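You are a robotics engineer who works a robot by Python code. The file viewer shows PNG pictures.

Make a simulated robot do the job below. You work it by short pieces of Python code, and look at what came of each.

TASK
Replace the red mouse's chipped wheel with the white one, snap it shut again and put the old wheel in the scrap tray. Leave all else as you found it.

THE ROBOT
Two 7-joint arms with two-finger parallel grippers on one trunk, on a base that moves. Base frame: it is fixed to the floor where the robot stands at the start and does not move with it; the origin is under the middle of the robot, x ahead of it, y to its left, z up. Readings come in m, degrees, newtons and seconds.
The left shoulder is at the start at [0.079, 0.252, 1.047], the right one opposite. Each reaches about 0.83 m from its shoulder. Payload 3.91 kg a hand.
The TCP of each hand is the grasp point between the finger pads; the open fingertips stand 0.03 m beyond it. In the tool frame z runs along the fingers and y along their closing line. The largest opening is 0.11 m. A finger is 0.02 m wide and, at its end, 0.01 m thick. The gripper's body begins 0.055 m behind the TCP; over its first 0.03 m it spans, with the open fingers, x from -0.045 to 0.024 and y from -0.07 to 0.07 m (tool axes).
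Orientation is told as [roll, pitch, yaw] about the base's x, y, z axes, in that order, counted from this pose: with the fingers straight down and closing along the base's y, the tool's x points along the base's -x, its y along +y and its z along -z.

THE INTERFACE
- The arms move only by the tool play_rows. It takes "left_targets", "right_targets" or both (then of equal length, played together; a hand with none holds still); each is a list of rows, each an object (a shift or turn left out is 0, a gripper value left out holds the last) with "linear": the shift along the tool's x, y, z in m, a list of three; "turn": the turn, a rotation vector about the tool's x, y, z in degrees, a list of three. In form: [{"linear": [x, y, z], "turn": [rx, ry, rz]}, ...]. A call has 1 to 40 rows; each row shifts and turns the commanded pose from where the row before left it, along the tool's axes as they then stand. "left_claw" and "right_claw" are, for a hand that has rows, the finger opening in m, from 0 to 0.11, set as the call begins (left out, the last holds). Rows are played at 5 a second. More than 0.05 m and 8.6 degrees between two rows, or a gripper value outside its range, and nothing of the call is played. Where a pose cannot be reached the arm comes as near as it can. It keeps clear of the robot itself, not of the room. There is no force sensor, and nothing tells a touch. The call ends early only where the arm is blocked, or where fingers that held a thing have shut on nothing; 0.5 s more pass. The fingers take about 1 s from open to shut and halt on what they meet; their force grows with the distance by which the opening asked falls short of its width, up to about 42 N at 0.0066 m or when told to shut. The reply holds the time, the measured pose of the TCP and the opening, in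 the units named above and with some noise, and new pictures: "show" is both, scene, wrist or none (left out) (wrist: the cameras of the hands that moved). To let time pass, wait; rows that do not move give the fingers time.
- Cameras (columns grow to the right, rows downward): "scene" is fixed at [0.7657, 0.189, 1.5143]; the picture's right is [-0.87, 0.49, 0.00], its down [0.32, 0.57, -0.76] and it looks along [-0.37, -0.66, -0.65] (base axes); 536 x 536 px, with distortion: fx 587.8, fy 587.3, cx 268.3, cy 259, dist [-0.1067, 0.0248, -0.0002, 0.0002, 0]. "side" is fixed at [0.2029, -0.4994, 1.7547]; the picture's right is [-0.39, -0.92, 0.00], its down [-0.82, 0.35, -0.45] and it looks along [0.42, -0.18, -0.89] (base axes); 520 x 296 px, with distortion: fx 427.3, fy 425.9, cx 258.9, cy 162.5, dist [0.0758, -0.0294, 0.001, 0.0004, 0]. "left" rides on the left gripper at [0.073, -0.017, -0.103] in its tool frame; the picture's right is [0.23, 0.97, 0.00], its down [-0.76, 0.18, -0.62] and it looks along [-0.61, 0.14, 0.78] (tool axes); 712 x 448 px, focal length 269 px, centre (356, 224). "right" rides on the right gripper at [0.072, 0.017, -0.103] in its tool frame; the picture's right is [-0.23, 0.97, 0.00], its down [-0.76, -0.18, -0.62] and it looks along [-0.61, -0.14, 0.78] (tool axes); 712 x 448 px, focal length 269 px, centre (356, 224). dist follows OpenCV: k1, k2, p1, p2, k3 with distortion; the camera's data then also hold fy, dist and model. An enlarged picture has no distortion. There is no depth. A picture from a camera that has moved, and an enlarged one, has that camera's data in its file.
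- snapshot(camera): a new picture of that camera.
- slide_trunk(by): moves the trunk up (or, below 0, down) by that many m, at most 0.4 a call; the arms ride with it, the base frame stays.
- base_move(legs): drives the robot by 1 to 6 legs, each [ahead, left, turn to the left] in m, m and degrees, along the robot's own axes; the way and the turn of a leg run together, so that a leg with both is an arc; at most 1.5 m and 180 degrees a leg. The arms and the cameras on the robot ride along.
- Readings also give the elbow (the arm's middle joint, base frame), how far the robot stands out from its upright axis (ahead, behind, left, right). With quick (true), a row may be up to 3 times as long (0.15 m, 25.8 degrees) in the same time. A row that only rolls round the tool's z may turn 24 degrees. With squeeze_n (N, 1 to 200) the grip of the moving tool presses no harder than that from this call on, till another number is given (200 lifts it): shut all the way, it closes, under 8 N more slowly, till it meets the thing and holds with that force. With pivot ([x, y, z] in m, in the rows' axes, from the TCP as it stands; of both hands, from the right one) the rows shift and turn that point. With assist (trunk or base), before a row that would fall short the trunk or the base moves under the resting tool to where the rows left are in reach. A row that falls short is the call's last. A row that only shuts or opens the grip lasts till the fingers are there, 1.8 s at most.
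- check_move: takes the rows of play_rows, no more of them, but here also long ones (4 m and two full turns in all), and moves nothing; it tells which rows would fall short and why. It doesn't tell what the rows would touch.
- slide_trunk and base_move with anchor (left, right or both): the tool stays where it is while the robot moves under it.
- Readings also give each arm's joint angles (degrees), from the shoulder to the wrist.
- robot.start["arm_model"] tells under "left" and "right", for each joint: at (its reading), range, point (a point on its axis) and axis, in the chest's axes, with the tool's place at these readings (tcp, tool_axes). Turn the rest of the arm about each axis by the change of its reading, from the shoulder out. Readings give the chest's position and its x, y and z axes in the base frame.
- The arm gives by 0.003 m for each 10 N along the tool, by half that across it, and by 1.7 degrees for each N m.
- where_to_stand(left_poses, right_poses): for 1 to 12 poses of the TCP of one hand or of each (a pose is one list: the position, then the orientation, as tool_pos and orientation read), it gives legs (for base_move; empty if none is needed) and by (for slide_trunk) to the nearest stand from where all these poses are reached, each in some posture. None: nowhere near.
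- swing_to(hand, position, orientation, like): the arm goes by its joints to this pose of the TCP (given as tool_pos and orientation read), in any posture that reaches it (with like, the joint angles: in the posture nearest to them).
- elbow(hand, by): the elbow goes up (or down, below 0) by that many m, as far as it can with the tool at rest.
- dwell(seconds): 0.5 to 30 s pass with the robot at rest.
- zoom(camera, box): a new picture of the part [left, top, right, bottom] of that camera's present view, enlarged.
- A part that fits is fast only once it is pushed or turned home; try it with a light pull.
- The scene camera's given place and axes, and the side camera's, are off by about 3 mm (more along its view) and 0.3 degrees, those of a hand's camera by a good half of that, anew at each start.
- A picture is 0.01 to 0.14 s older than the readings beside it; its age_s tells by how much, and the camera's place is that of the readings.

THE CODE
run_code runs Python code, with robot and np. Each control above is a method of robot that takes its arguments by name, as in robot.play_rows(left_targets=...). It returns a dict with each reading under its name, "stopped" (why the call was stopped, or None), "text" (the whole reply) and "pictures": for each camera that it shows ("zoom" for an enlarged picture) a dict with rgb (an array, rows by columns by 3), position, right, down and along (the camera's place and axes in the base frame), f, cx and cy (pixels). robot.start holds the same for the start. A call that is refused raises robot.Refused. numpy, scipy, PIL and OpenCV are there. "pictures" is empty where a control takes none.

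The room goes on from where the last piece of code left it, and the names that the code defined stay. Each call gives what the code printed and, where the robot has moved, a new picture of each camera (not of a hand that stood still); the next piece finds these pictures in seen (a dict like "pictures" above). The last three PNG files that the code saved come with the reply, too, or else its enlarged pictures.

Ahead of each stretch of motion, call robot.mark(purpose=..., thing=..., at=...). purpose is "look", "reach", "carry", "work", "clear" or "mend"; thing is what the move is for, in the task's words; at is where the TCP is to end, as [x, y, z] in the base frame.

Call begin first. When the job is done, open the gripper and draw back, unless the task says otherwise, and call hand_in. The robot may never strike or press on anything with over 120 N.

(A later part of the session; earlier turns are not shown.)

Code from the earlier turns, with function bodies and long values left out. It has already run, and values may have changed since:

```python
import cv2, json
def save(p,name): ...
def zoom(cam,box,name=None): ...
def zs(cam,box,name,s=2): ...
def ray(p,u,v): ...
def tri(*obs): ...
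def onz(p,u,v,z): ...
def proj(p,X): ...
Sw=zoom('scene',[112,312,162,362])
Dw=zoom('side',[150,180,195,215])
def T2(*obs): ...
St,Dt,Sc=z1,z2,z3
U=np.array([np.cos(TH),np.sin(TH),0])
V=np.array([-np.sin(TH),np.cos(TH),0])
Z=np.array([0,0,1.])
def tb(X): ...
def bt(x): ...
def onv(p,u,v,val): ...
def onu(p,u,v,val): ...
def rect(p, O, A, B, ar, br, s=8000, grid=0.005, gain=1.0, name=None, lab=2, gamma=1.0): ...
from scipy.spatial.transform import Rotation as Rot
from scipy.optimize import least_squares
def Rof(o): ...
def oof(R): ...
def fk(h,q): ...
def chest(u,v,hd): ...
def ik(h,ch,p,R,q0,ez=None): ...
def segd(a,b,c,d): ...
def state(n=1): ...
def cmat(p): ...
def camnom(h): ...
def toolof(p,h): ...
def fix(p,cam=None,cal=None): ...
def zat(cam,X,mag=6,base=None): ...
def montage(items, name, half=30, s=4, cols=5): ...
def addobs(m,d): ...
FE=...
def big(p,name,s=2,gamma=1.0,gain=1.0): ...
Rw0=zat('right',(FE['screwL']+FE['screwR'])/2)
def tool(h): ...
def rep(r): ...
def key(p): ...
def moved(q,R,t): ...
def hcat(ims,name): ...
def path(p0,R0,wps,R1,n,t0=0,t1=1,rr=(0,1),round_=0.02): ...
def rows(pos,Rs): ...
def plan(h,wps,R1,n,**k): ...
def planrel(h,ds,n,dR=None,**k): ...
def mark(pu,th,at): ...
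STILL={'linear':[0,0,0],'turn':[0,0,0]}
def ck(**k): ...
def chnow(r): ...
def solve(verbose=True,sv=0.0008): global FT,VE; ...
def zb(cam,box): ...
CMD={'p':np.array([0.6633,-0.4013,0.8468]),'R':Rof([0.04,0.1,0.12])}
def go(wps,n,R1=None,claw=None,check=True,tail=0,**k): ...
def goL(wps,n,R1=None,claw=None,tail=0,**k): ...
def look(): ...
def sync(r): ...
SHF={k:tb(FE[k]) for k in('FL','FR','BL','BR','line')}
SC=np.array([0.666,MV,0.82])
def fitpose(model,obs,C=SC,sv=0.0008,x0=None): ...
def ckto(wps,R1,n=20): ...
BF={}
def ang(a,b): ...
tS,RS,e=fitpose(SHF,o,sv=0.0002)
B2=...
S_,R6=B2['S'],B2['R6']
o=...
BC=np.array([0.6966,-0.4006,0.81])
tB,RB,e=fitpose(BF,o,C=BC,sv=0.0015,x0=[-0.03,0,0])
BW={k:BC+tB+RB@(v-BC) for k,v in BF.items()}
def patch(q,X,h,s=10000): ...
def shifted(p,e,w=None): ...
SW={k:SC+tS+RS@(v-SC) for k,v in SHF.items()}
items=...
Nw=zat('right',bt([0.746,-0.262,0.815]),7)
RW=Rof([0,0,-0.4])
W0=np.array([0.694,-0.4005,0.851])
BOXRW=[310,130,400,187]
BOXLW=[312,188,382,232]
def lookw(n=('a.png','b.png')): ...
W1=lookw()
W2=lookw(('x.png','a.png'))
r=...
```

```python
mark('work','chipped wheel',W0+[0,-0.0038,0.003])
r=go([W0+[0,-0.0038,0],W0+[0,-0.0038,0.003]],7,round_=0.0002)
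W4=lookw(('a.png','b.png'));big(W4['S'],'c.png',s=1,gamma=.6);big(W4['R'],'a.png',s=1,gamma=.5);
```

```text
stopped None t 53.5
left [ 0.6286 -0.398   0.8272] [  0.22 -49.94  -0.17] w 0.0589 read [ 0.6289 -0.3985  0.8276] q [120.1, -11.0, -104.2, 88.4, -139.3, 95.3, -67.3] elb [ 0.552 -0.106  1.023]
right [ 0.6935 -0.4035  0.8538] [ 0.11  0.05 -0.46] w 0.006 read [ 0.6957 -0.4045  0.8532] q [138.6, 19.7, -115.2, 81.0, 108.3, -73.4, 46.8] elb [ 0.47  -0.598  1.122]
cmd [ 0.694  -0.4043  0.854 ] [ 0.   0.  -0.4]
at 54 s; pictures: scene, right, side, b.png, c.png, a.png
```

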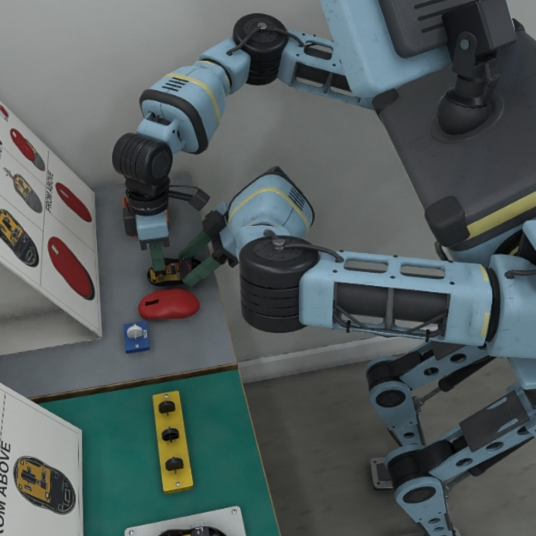

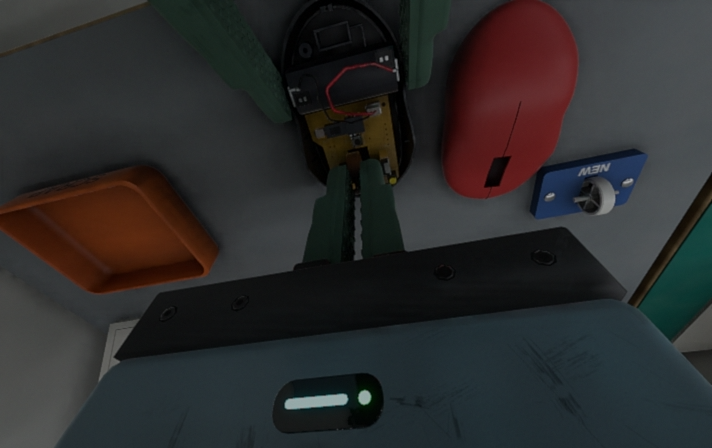

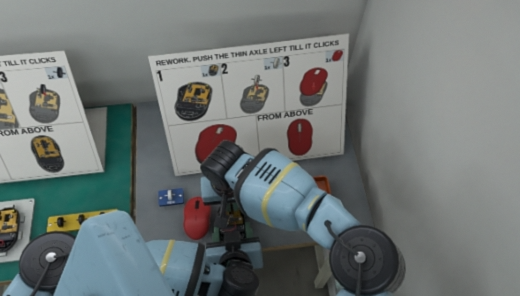

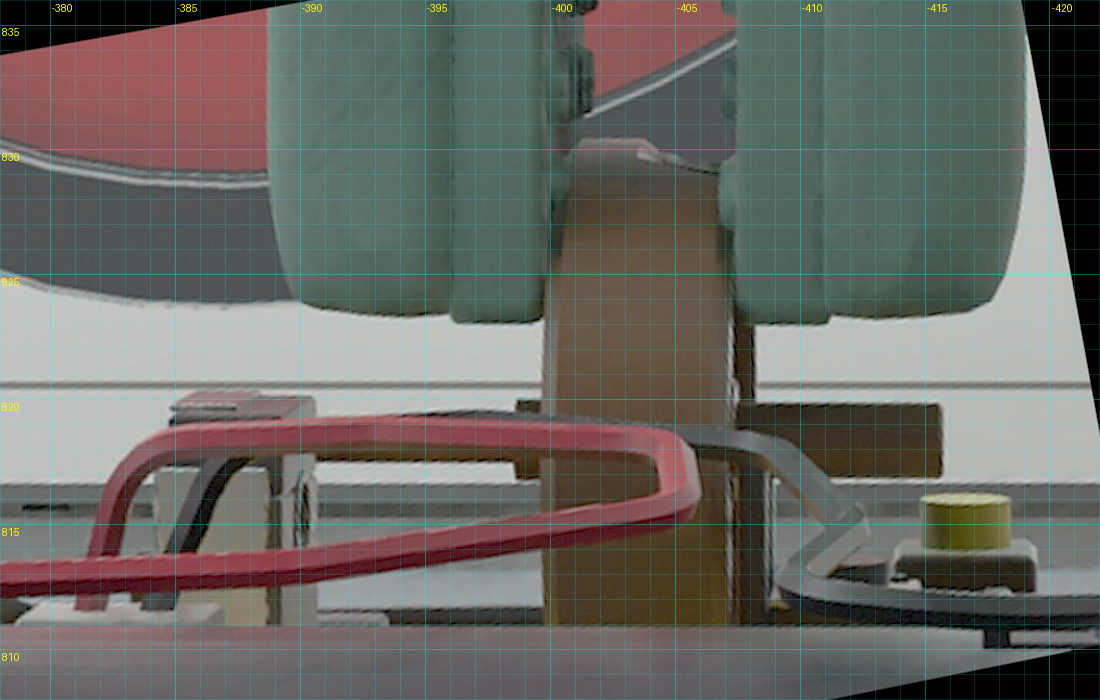

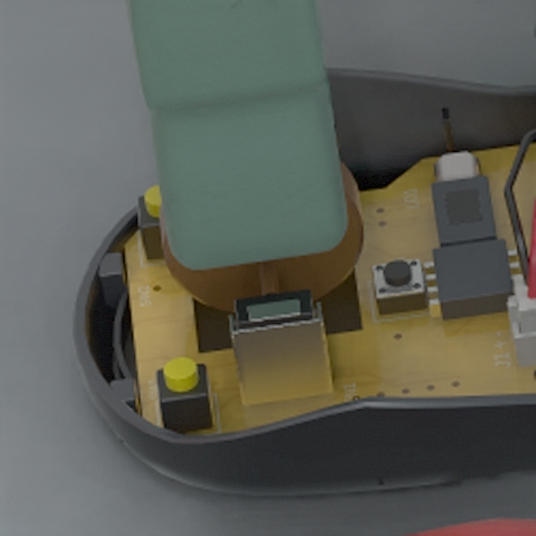

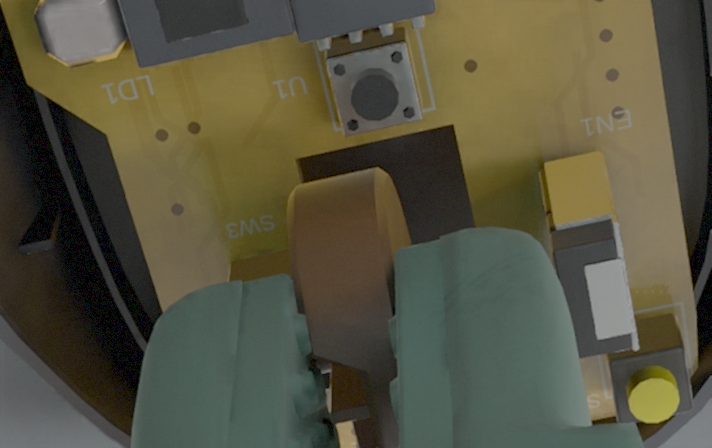

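```python
TRAY=np.array([0.706,-0.566,0.851])
mark('carry','chipped wheel',TRAY)
WUP=W0+[0,-0.0038,0.018]
r=go([WUP],5)
BOXLW2=[312,196,382,240]
def Lrect(p,name,z0=0.808,z1=0.836):
    q=fix(p);q0=fix(B2['L'])
    for k in('position','right','down','along'):q[k]=q0[k]
    q['position']=q['position']+bt([0,-0.002,0.0004])
    return rect(q,0.694*U,V,Z,(-0.378,-0.422),(z0,z1),s=25000,grid=0.001,lab=5,gamma=0.5,name=name)
def lookup():
    A={'R':zb('right',BOXRW),'L':zb('left',BOXLW2),'S':zat('scene',bt([0.694,-0.400,0.822]),16)}
    big(A['R'],'a.png',gamma=.5);Lrect(A['L'],'b.png',0.812,0.840);big(A['S'],'c.png',gamma=.6);return A
W5=lookup();W5['q']=r['right_joint angles']
```

```text
stopped None t 54.8
left [ 0.6287 -0.3979  0.8272] [  0.22 -49.93  -0.15] w 0.0589 read [ 0.629  -0.3985  0.8276] q [120.1, -11.0, -104.2, 88.5, -139.3, 95.3, -67.4] elb [ 0.552 -0.106  1.023]
right [ 0.6938 -0.4026  0.8679] [ 0.09 -0.02 -0.4 ] w 0.006 read [ 0.6938 -0.4038  0.8683] q [140.5, 19.7, -115.4, 81.0, 109.9, -74.2, 46.4] elb [ 0.464 -0.601  1.134]
cmd [ 0.694  -0.4043  0.869 ] [ 0.   0.  -0.4]
at 55 s; pictures: scene, right, side, a.png, b.png, c.png
```

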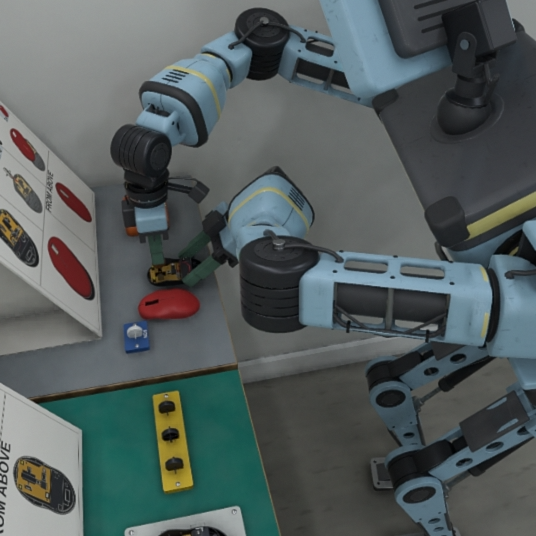

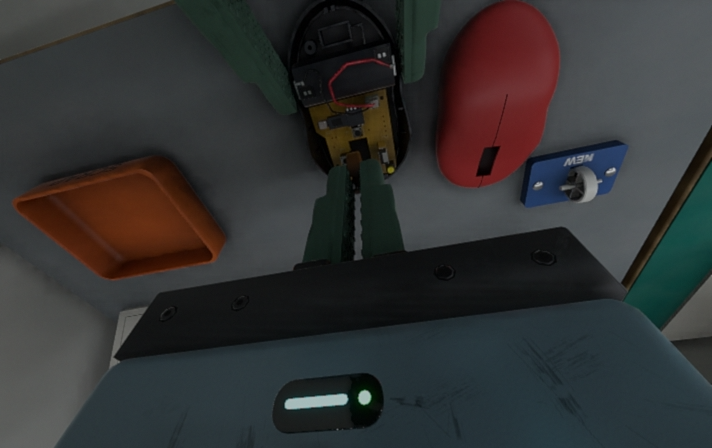

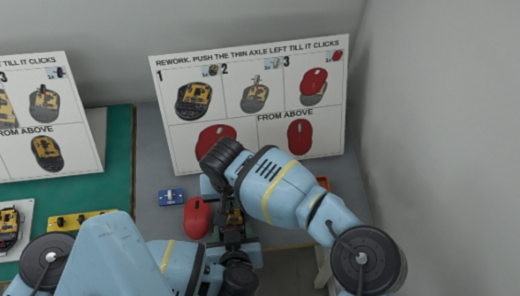

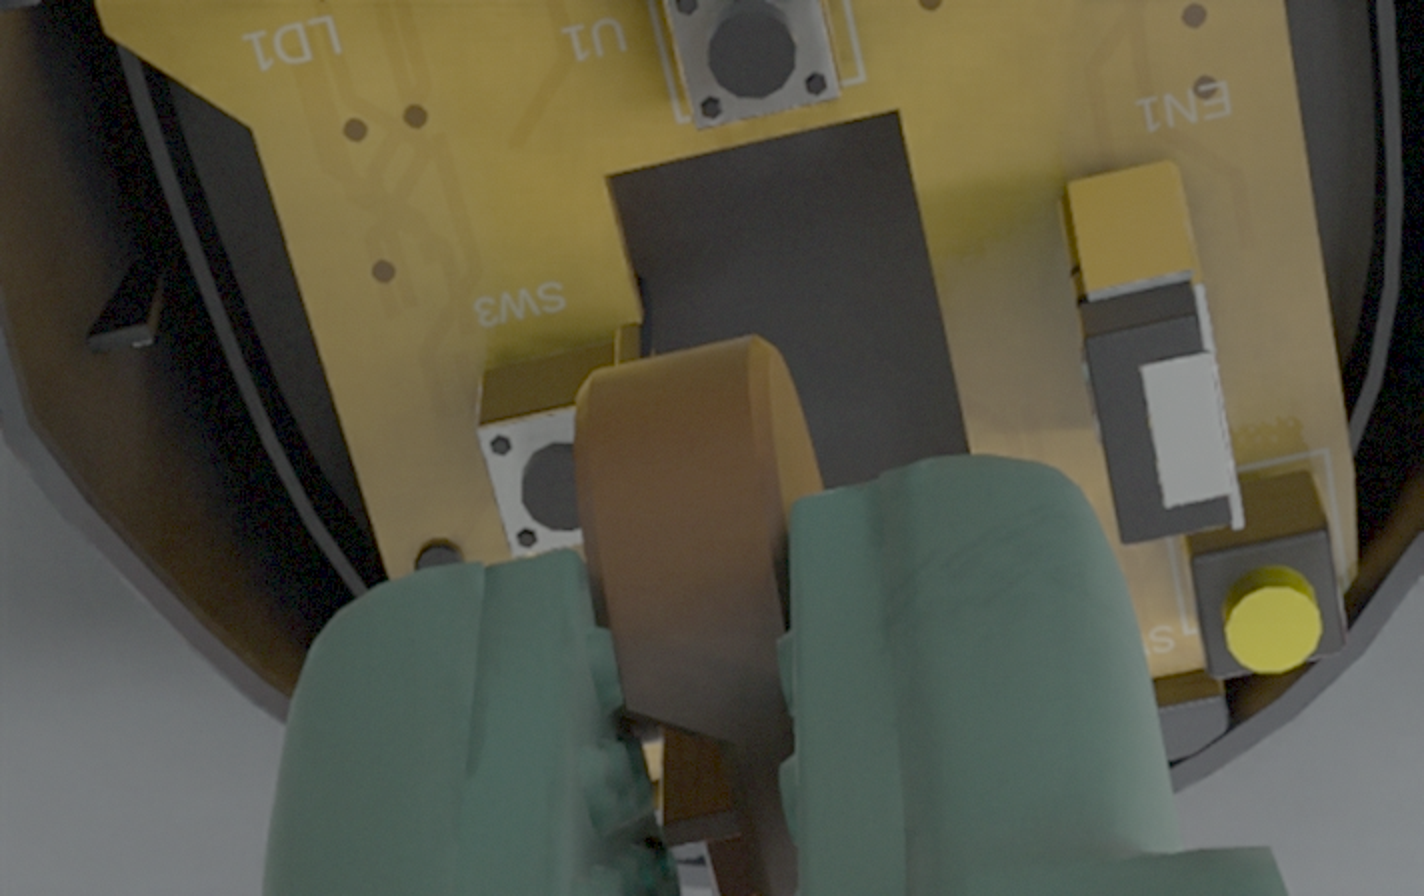

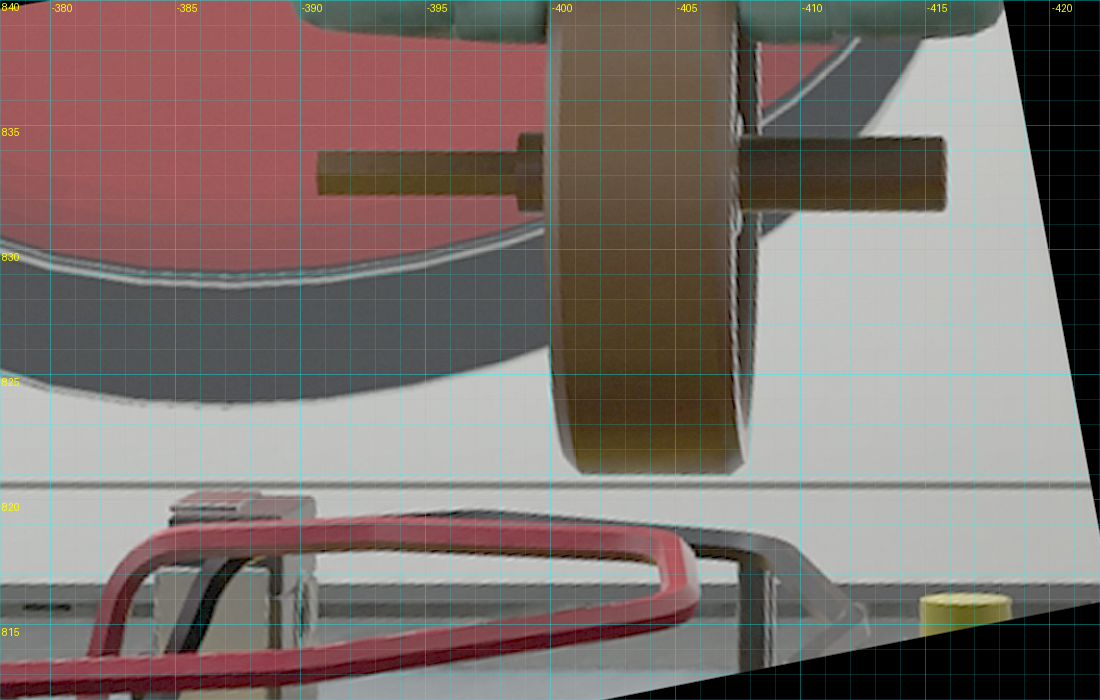

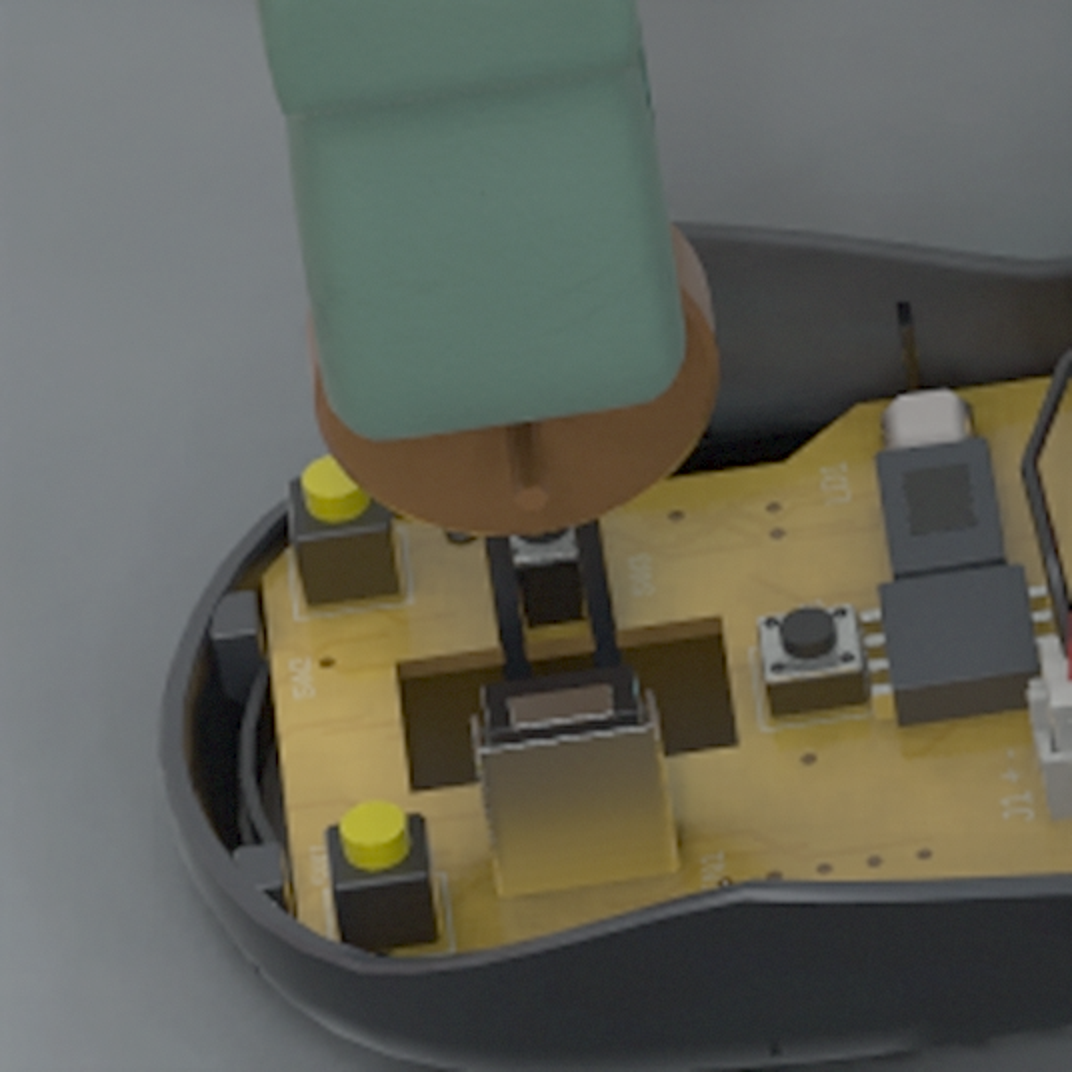

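```python
TRAY=np.array([0.706,-0.561,0.851])
print([tb(tri((fix(St,'scene'),a[0]/2,a[1]/2),(fix(Dt,'side'),b[0]/2,b[1]/2))[0]) for a,b in [((195,797),(197,145)),((688,735),(226,364)),((635,390),(541,329)),((172,442),(497,113))]])
mark('carry','chipped wheel',TRAY)
r=go([[0.694,-0.407,0.886],[0.706,-0.556,0.888],TRAY],13,R1=Rof([-19,0,0]),round_=0.025,rr=(0.1,0.75))
big(zat('scene',bt([0.706,-0.57,0.82]),7),'a.png',s=1,gamma=.7);big(zb('right',[250,90,460,222]),'b.png',s=1,gamma=.6);
```

```text
[array([ 0.7459, -0.5305,  0.8254]), array([ 0.6659, -0.5281,  0.826 ]), array([ 0.6651, -0.6338,  0.824 ]), array([ 0.745 , -0.6347,  0.8248])]
stopped None t 57.8
left [ 0.6286 -0.3979  0.8272] [  0.23 -49.94  -0.16] w 0.0589 read [ 0.629  -0.3985  0.8275] q [120.0, -11.0, -104.3, 88.4, -139.3, 95.2, -67.3] elb [ 0.552 -0.106  1.023]
right [ 0.7068 -0.5606  0.8519] [-18.94  -0.03  -0.42] w 0.006 read [ 0.707  -0.5597  0.8511] q [140.1, 27.0, -122.4, 77.8, 95.4, -81.6, 38.0] elb [ 0.448 -0.64   1.123]
cmd [ 0.706 -0.561  0.851] [-19.   0.   0.]
at 58 s; pictures: scene, right, side, a.png, b.png
```

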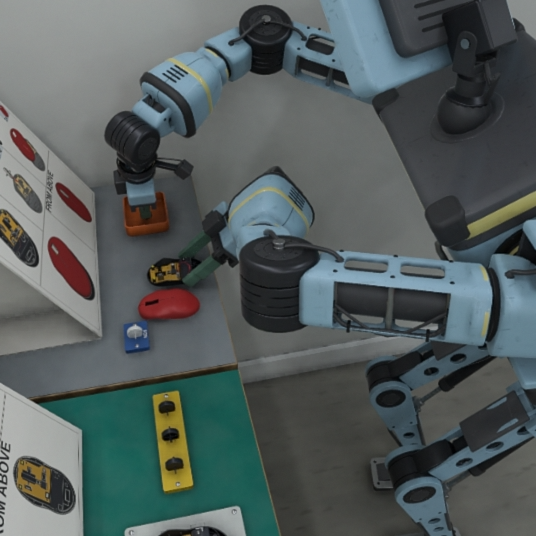

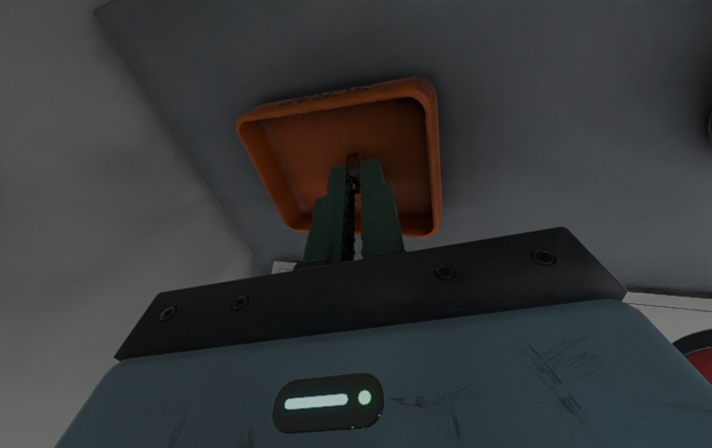

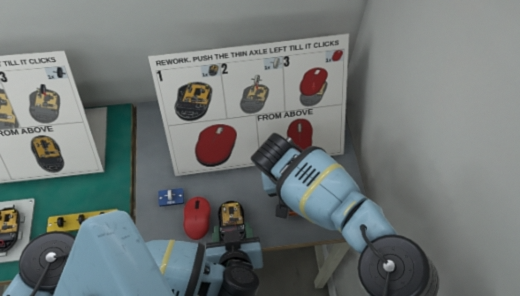

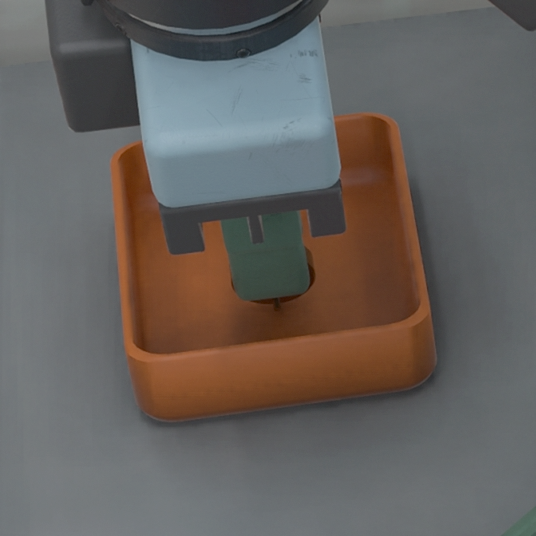

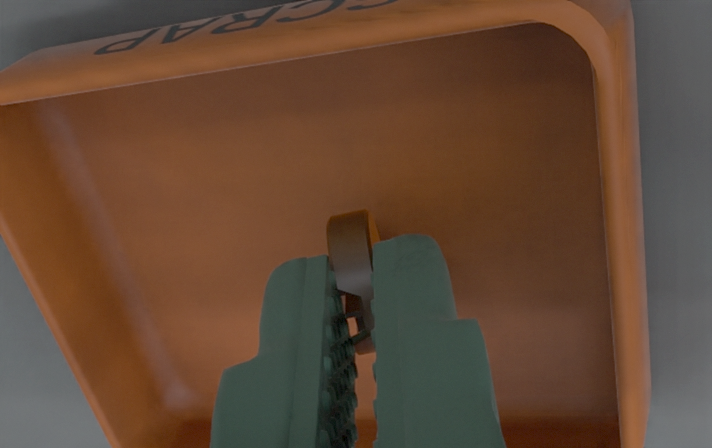

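```python
tipN,e_=tri((fix(Sw),505/2,571/2),(fix(Dw),384/2,266/2),(shifted(Rw0,[0.0009,0,0.0002]),830/2,512/2));print(tb(tipN),e_)
mark('clear','chipped wheel',TRAY)
r=robot.play_rows(right_targets=[STILL],right_claw=0.018)
N0=np.array([0.7467,-0.2616,0.8512])
mark('reach','white wheel',N0)
r=go([[0.708,-0.548,0.889],[0.7467,-0.2616,0.889],N0+[0,0,0.014]],16,R1=Rof([0,0,0.3]),round_=0.025,rr=(0.1,0.7))
N1={'R':zb('right',BOXRW),'S':zat('scene',bt([0.746,-0.262,0.822]),12),'R2':zb('right',[280,110,440,210])}
big(N1['R2'],'a.png',gamma=.6);big(N1['S'],'b.png',gamma=.7)
big(zat('scene',bt([0.706,-0.57,0.82]),7),'c.png',s=1,gamma=.7);
```

```text
[ 0.747  -0.2483  0.8153] [0.09, 0.06, 0.11]
stopped None t 62.1
left [ 0.6286 -0.3979  0.8272] [  0.26 -49.94  -0.19] w 0.0589 read [ 0.6289 -0.3985  0.8275] q [120.3, -11.0, -104.0, 88.6, -139.2, 95.4, -67.4] elb [ 0.549 -0.107  1.021]
right [ 0.7468 -0.2623  0.8637] [-0.23  0.14  0.19] w 0.018 read [ 0.7473 -0.261   0.8655] q [132.4, -7.4, -109.5, 47.0, 110.8, -81.8, 42.1] elb [ 0.506 -0.444  1.09 ]
cmd [ 0.7467 -0.2616  0.8652] [0.  0.  0.3]
at 62 s; pictures: scene, right, side, a.png, b.png, c.png
```

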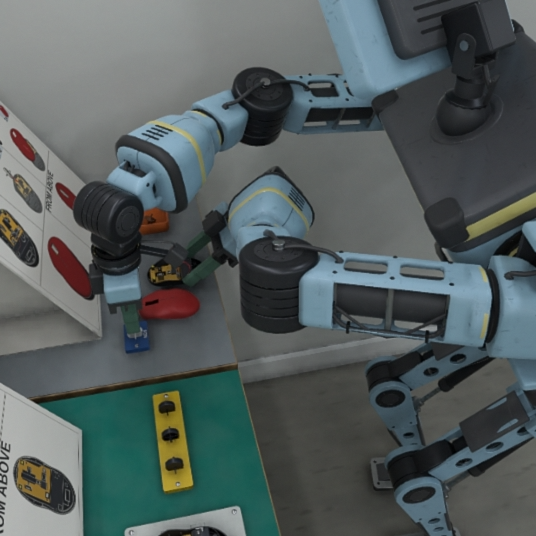

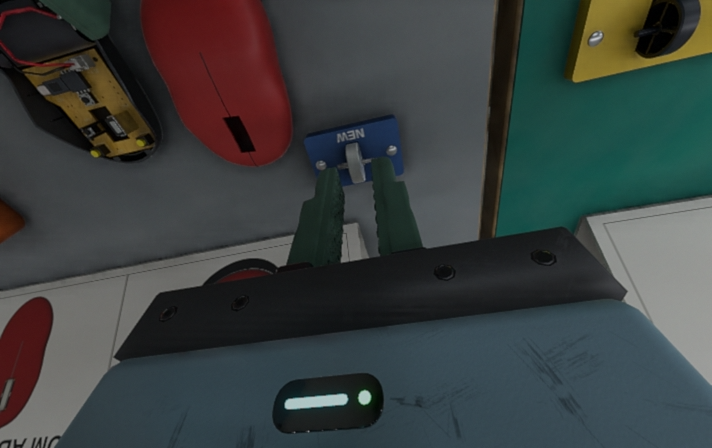

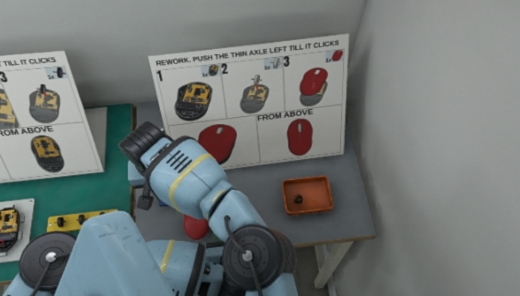

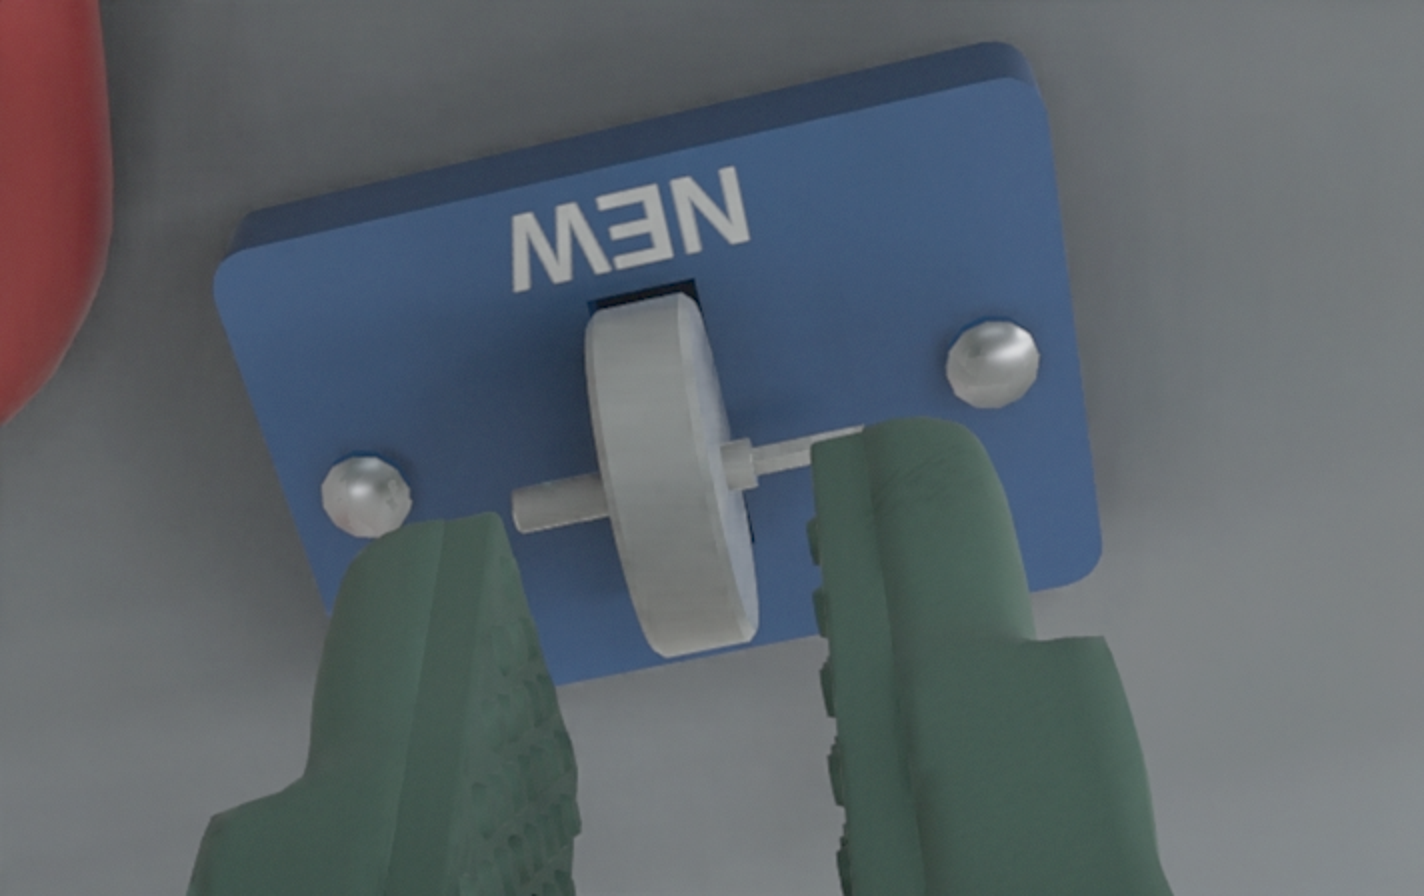

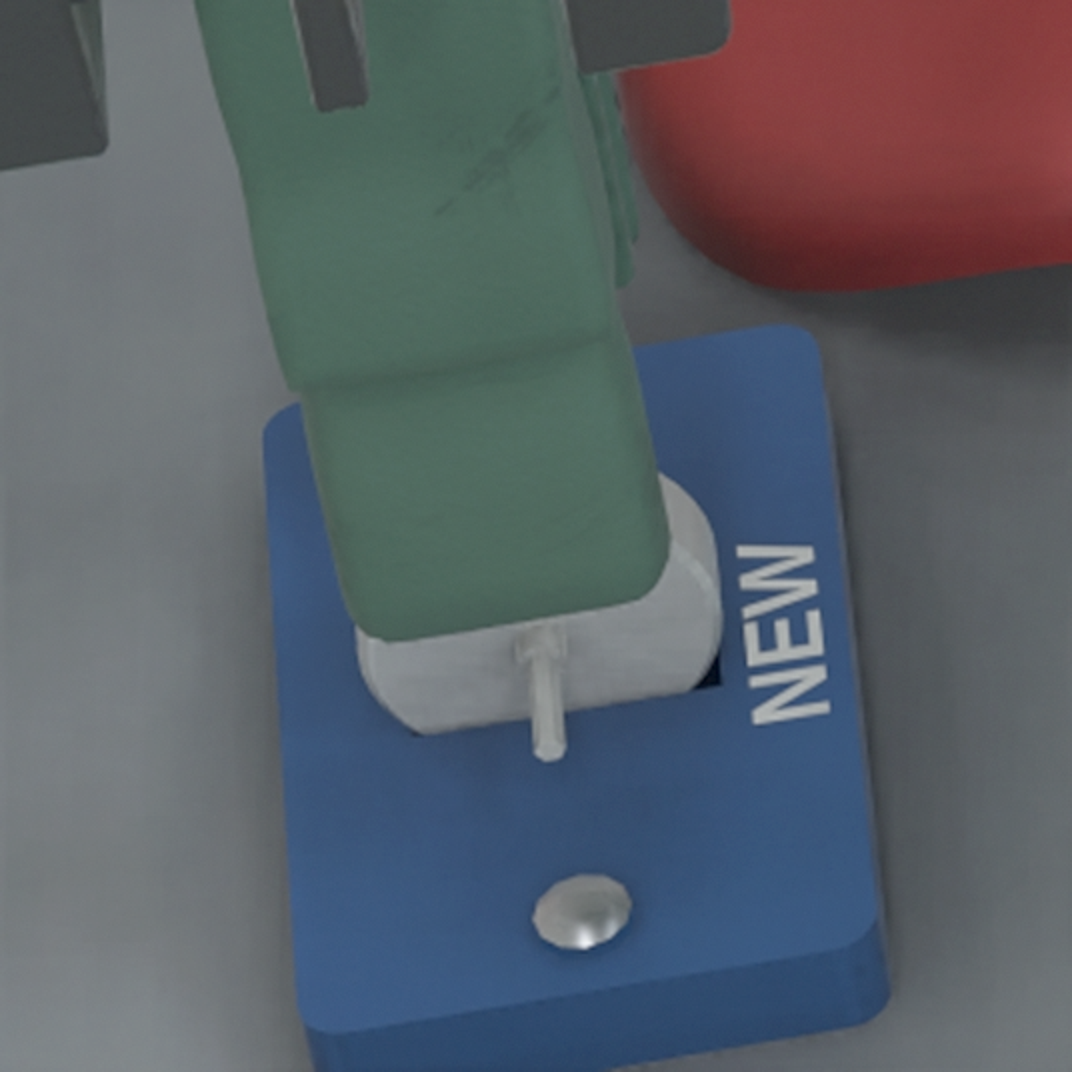

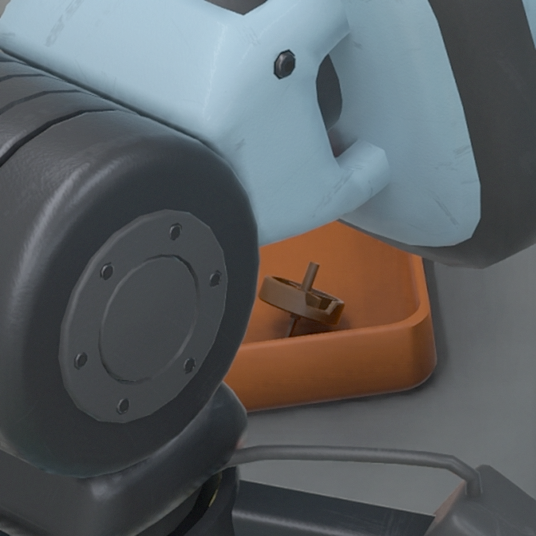

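```python
def campos(obs,sv=0.0015):
    def f(x):
        return np.concatenate([(proj(shifted(p,x[:3],x[3:]),X)-[u,v])/s for X,p,u,v,s in obs]+[x[:3]/sv,x[3:]/0.001])
    s=least_squares(f,np.zeros(6),x_scale=1e-3);sd=np.sqrt(np.diag(np.linalg.inv(s.jac.T@s.jac)))
    print('cam err',(s.x[:3]*1000).round(2),np.degrees(s.x[3:]).round(2),'sd',(sd[:3]*1000).round(2),'res',s.fun[:-6].round(1));return s.x[:3],s.x[3:]
F=dict(seen['right']);F['cam']='right'
e,w=campos([(FE['screwL'],N1['R2'],993/2,364/2,1),(FE['screwR'],N1['R2'],366/2,496/2,1),(FE['yelR'],F,596,39,0.7),(bt(SW['line']),F,201.5,53.5,0.8),(bt(BW['YR']),F,94.5,154,0.8)])
true=tool('right')[0]+e;print(true)
q=shifted(N1['R2'],e,w)
a=tb(onz(q,516/2,511/2,0.8153));b=tb(onz(q,754/2,463/2,0.8153));print('thick end',a,'collar',b,'yaw',np.degrees(np.arctan2(b[1]-a[1],b[0]-a[0]))-90)
CMD['p']=true;CMD['R']=tool('right')[1]
N0=np.array([0.7468,(a[1]+0.0118+b[1]-0.0053)/2,0.8153+0.0358]);print(N0)
r=go([N0],6,R1=Rof([0.05,0.05,-0.3]))
N2={'R':zb('right',BOXRW),'S':zat('scene',bt([0.746,-0.262,0.818]),16)}
hcat([big(W1['R'],'a.png',s=1,gamma=.5),big(N2['R'],'a.png',s=1,gamma=.6)],'a.png');hcat([big(W1['S'],'b.png',s=1,gamma=.6),big(N2['S'],'b.png',s=1,gamma=.7)],'b.png')
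```

```text
cam err [0.48 1.14 1.1 ] [ 0.02 -0.01 -0.  ] sd [0.2  0.2  0.24] res [-0.   0.3  0.4  0.1 -0.1  0.3 -1.6 -1.2  1.1 -0.1]
[ 0.7473 -0.2611  0.8648]
thick end [ 0.747  -0.2736  0.8153] collar [ 0.7471 -0.2565  0.8153] yaw -0.5005970409067118
[ 0.7468 -0.2618  0.8511]
stopped None t 63.4
left [ 0.6286 -0.3979  0.8272] [  0.23 -49.93  -0.16] w 0.0589 read [ 0.629  -0.3985  0.8275] q [120.3, -11.0, -104.0, 88.6, -139.2, 95.4, -67.4] elb [ 0.549 -0.107  1.021]
right [ 0.7482 -0.2609  0.8503] [ 0.27  0.04 -0.31] w 0.018 read [ 0.7473 -0.2607  0.8509] q [131.1, -7.0, -109.5, 47.5, 110.0, -80.4, 42.9] elb [ 0.503 -0.448  1.079]
cmd [ 0.7468 -0.2618  0.8511] [ 0.05  0.05 -0.3 ]
at 63 s; pictures: scene, right, side, a.png, b.png
```

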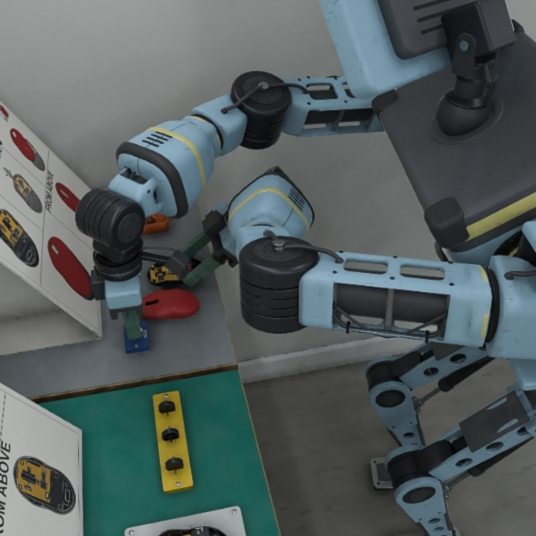

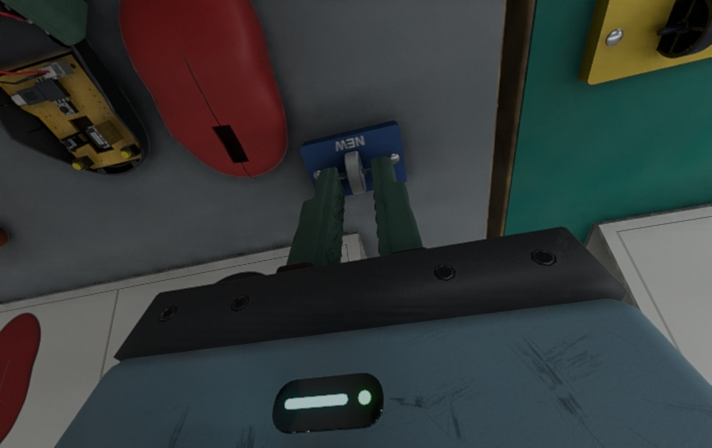

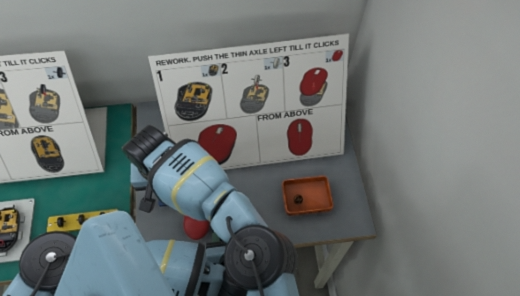

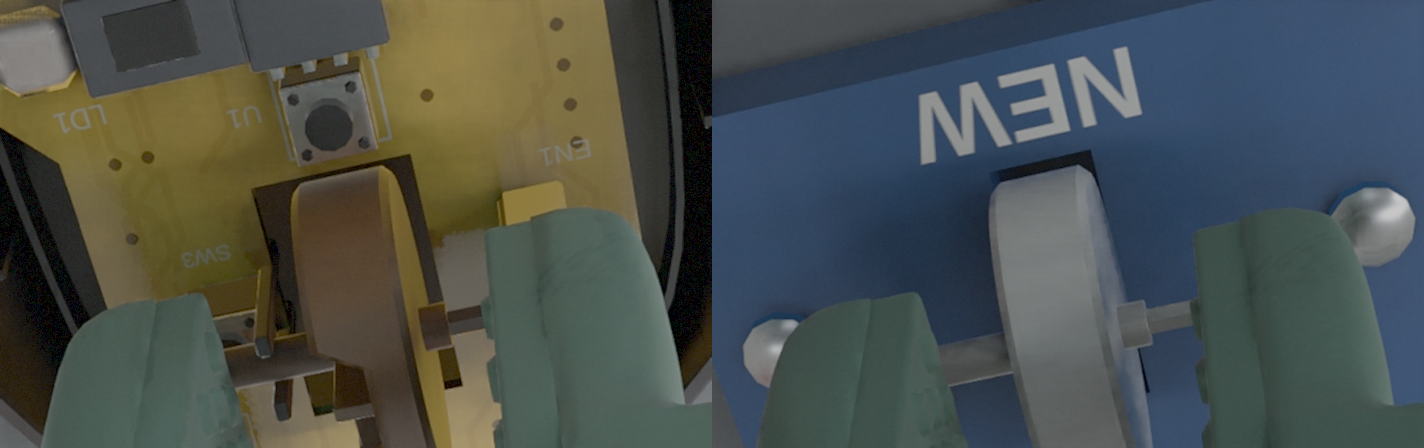

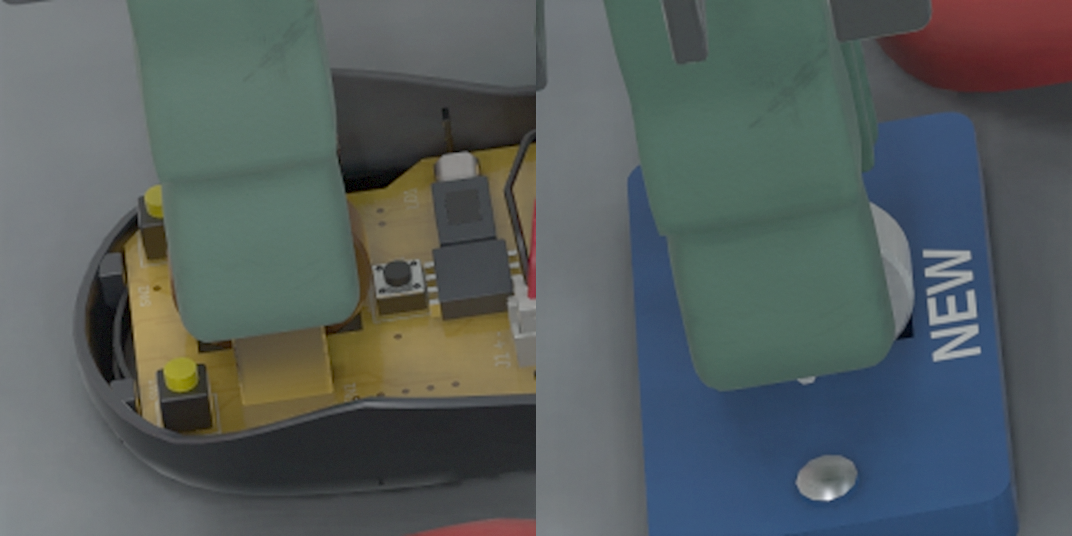

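```python
CMD['p']=CMD['p']+[0,0.0006,0]
r=go([N0],1,claw=0.0,squeeze_n=25,tail=4,check=False)
if 0.005<r['right_gripper_width']<0.009:
    mark('carry','white wheel',W0+[0,-0.0035,0])
    CMD['R']=tool('right')[1]
    r=go([N0+[0,0,0.031],WUP+[0,0.0003,0.014],WUP+[0,0.0003,0]],14,R1=Rof([0.1,0.03,-0.45]),round_=0.015,rr=(0.2,0.8))
    N5=lookup();print(W5['q'])
```

```text
stopped None t 65.2
left [ 0.6286 -0.3979  0.8272] [  0.22 -49.94  -0.16] w 0.0589 read [ 0.629  -0.3985  0.8275] q [120.3, -11.0, -104.0, 88.6, -139.2, 95.4, -67.4] elb [ 0.549 -0.107  1.021]
right [ 0.7479 -0.2615  0.8501] [ 0.25  0.04 -0.29] w 0.0057 read [ 0.7469 -0.2612  0.8508] q [131.1, -6.8, -109.5, 47.8, 109.9, -80.3, 42.9] elb [ 0.504 -0.449  1.081]
cmd [ 0.7468 -0.2618  0.8511] [ 0.05  0.05 -0.3 ]
stopped None t 68.3
left [ 0.6286 -0.3979  0.8272] [  0.23 -49.93  -0.16] w 0.0589 read [ 0.629  -0.3985  0.8275] q [119.9, -11.0, -104.3, 88.3, -139.3, 95.1, -67.3] elb [ 0.551 -0.109  1.027]
right [ 0.694 -0.404  0.87 ] [ 0.24 -0.03 -0.32] w 0.0057 read [ 0.6927 -0.4043  0.8687] q [137.6, 21.0, -110.9, 81.1, 106.3, -76.9, 47.1] elb [ 0.462 -0.605  1.121]
cmd [ 0.694 -0.404  0.869] [ 0.1   0.03 -0.45]
[140.5, 19.7, -115.4, 81.0, 109.9, -74.2, 46.4]
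at 68 s; pictures: scene, right, side, a.png, b.png, c.png
```

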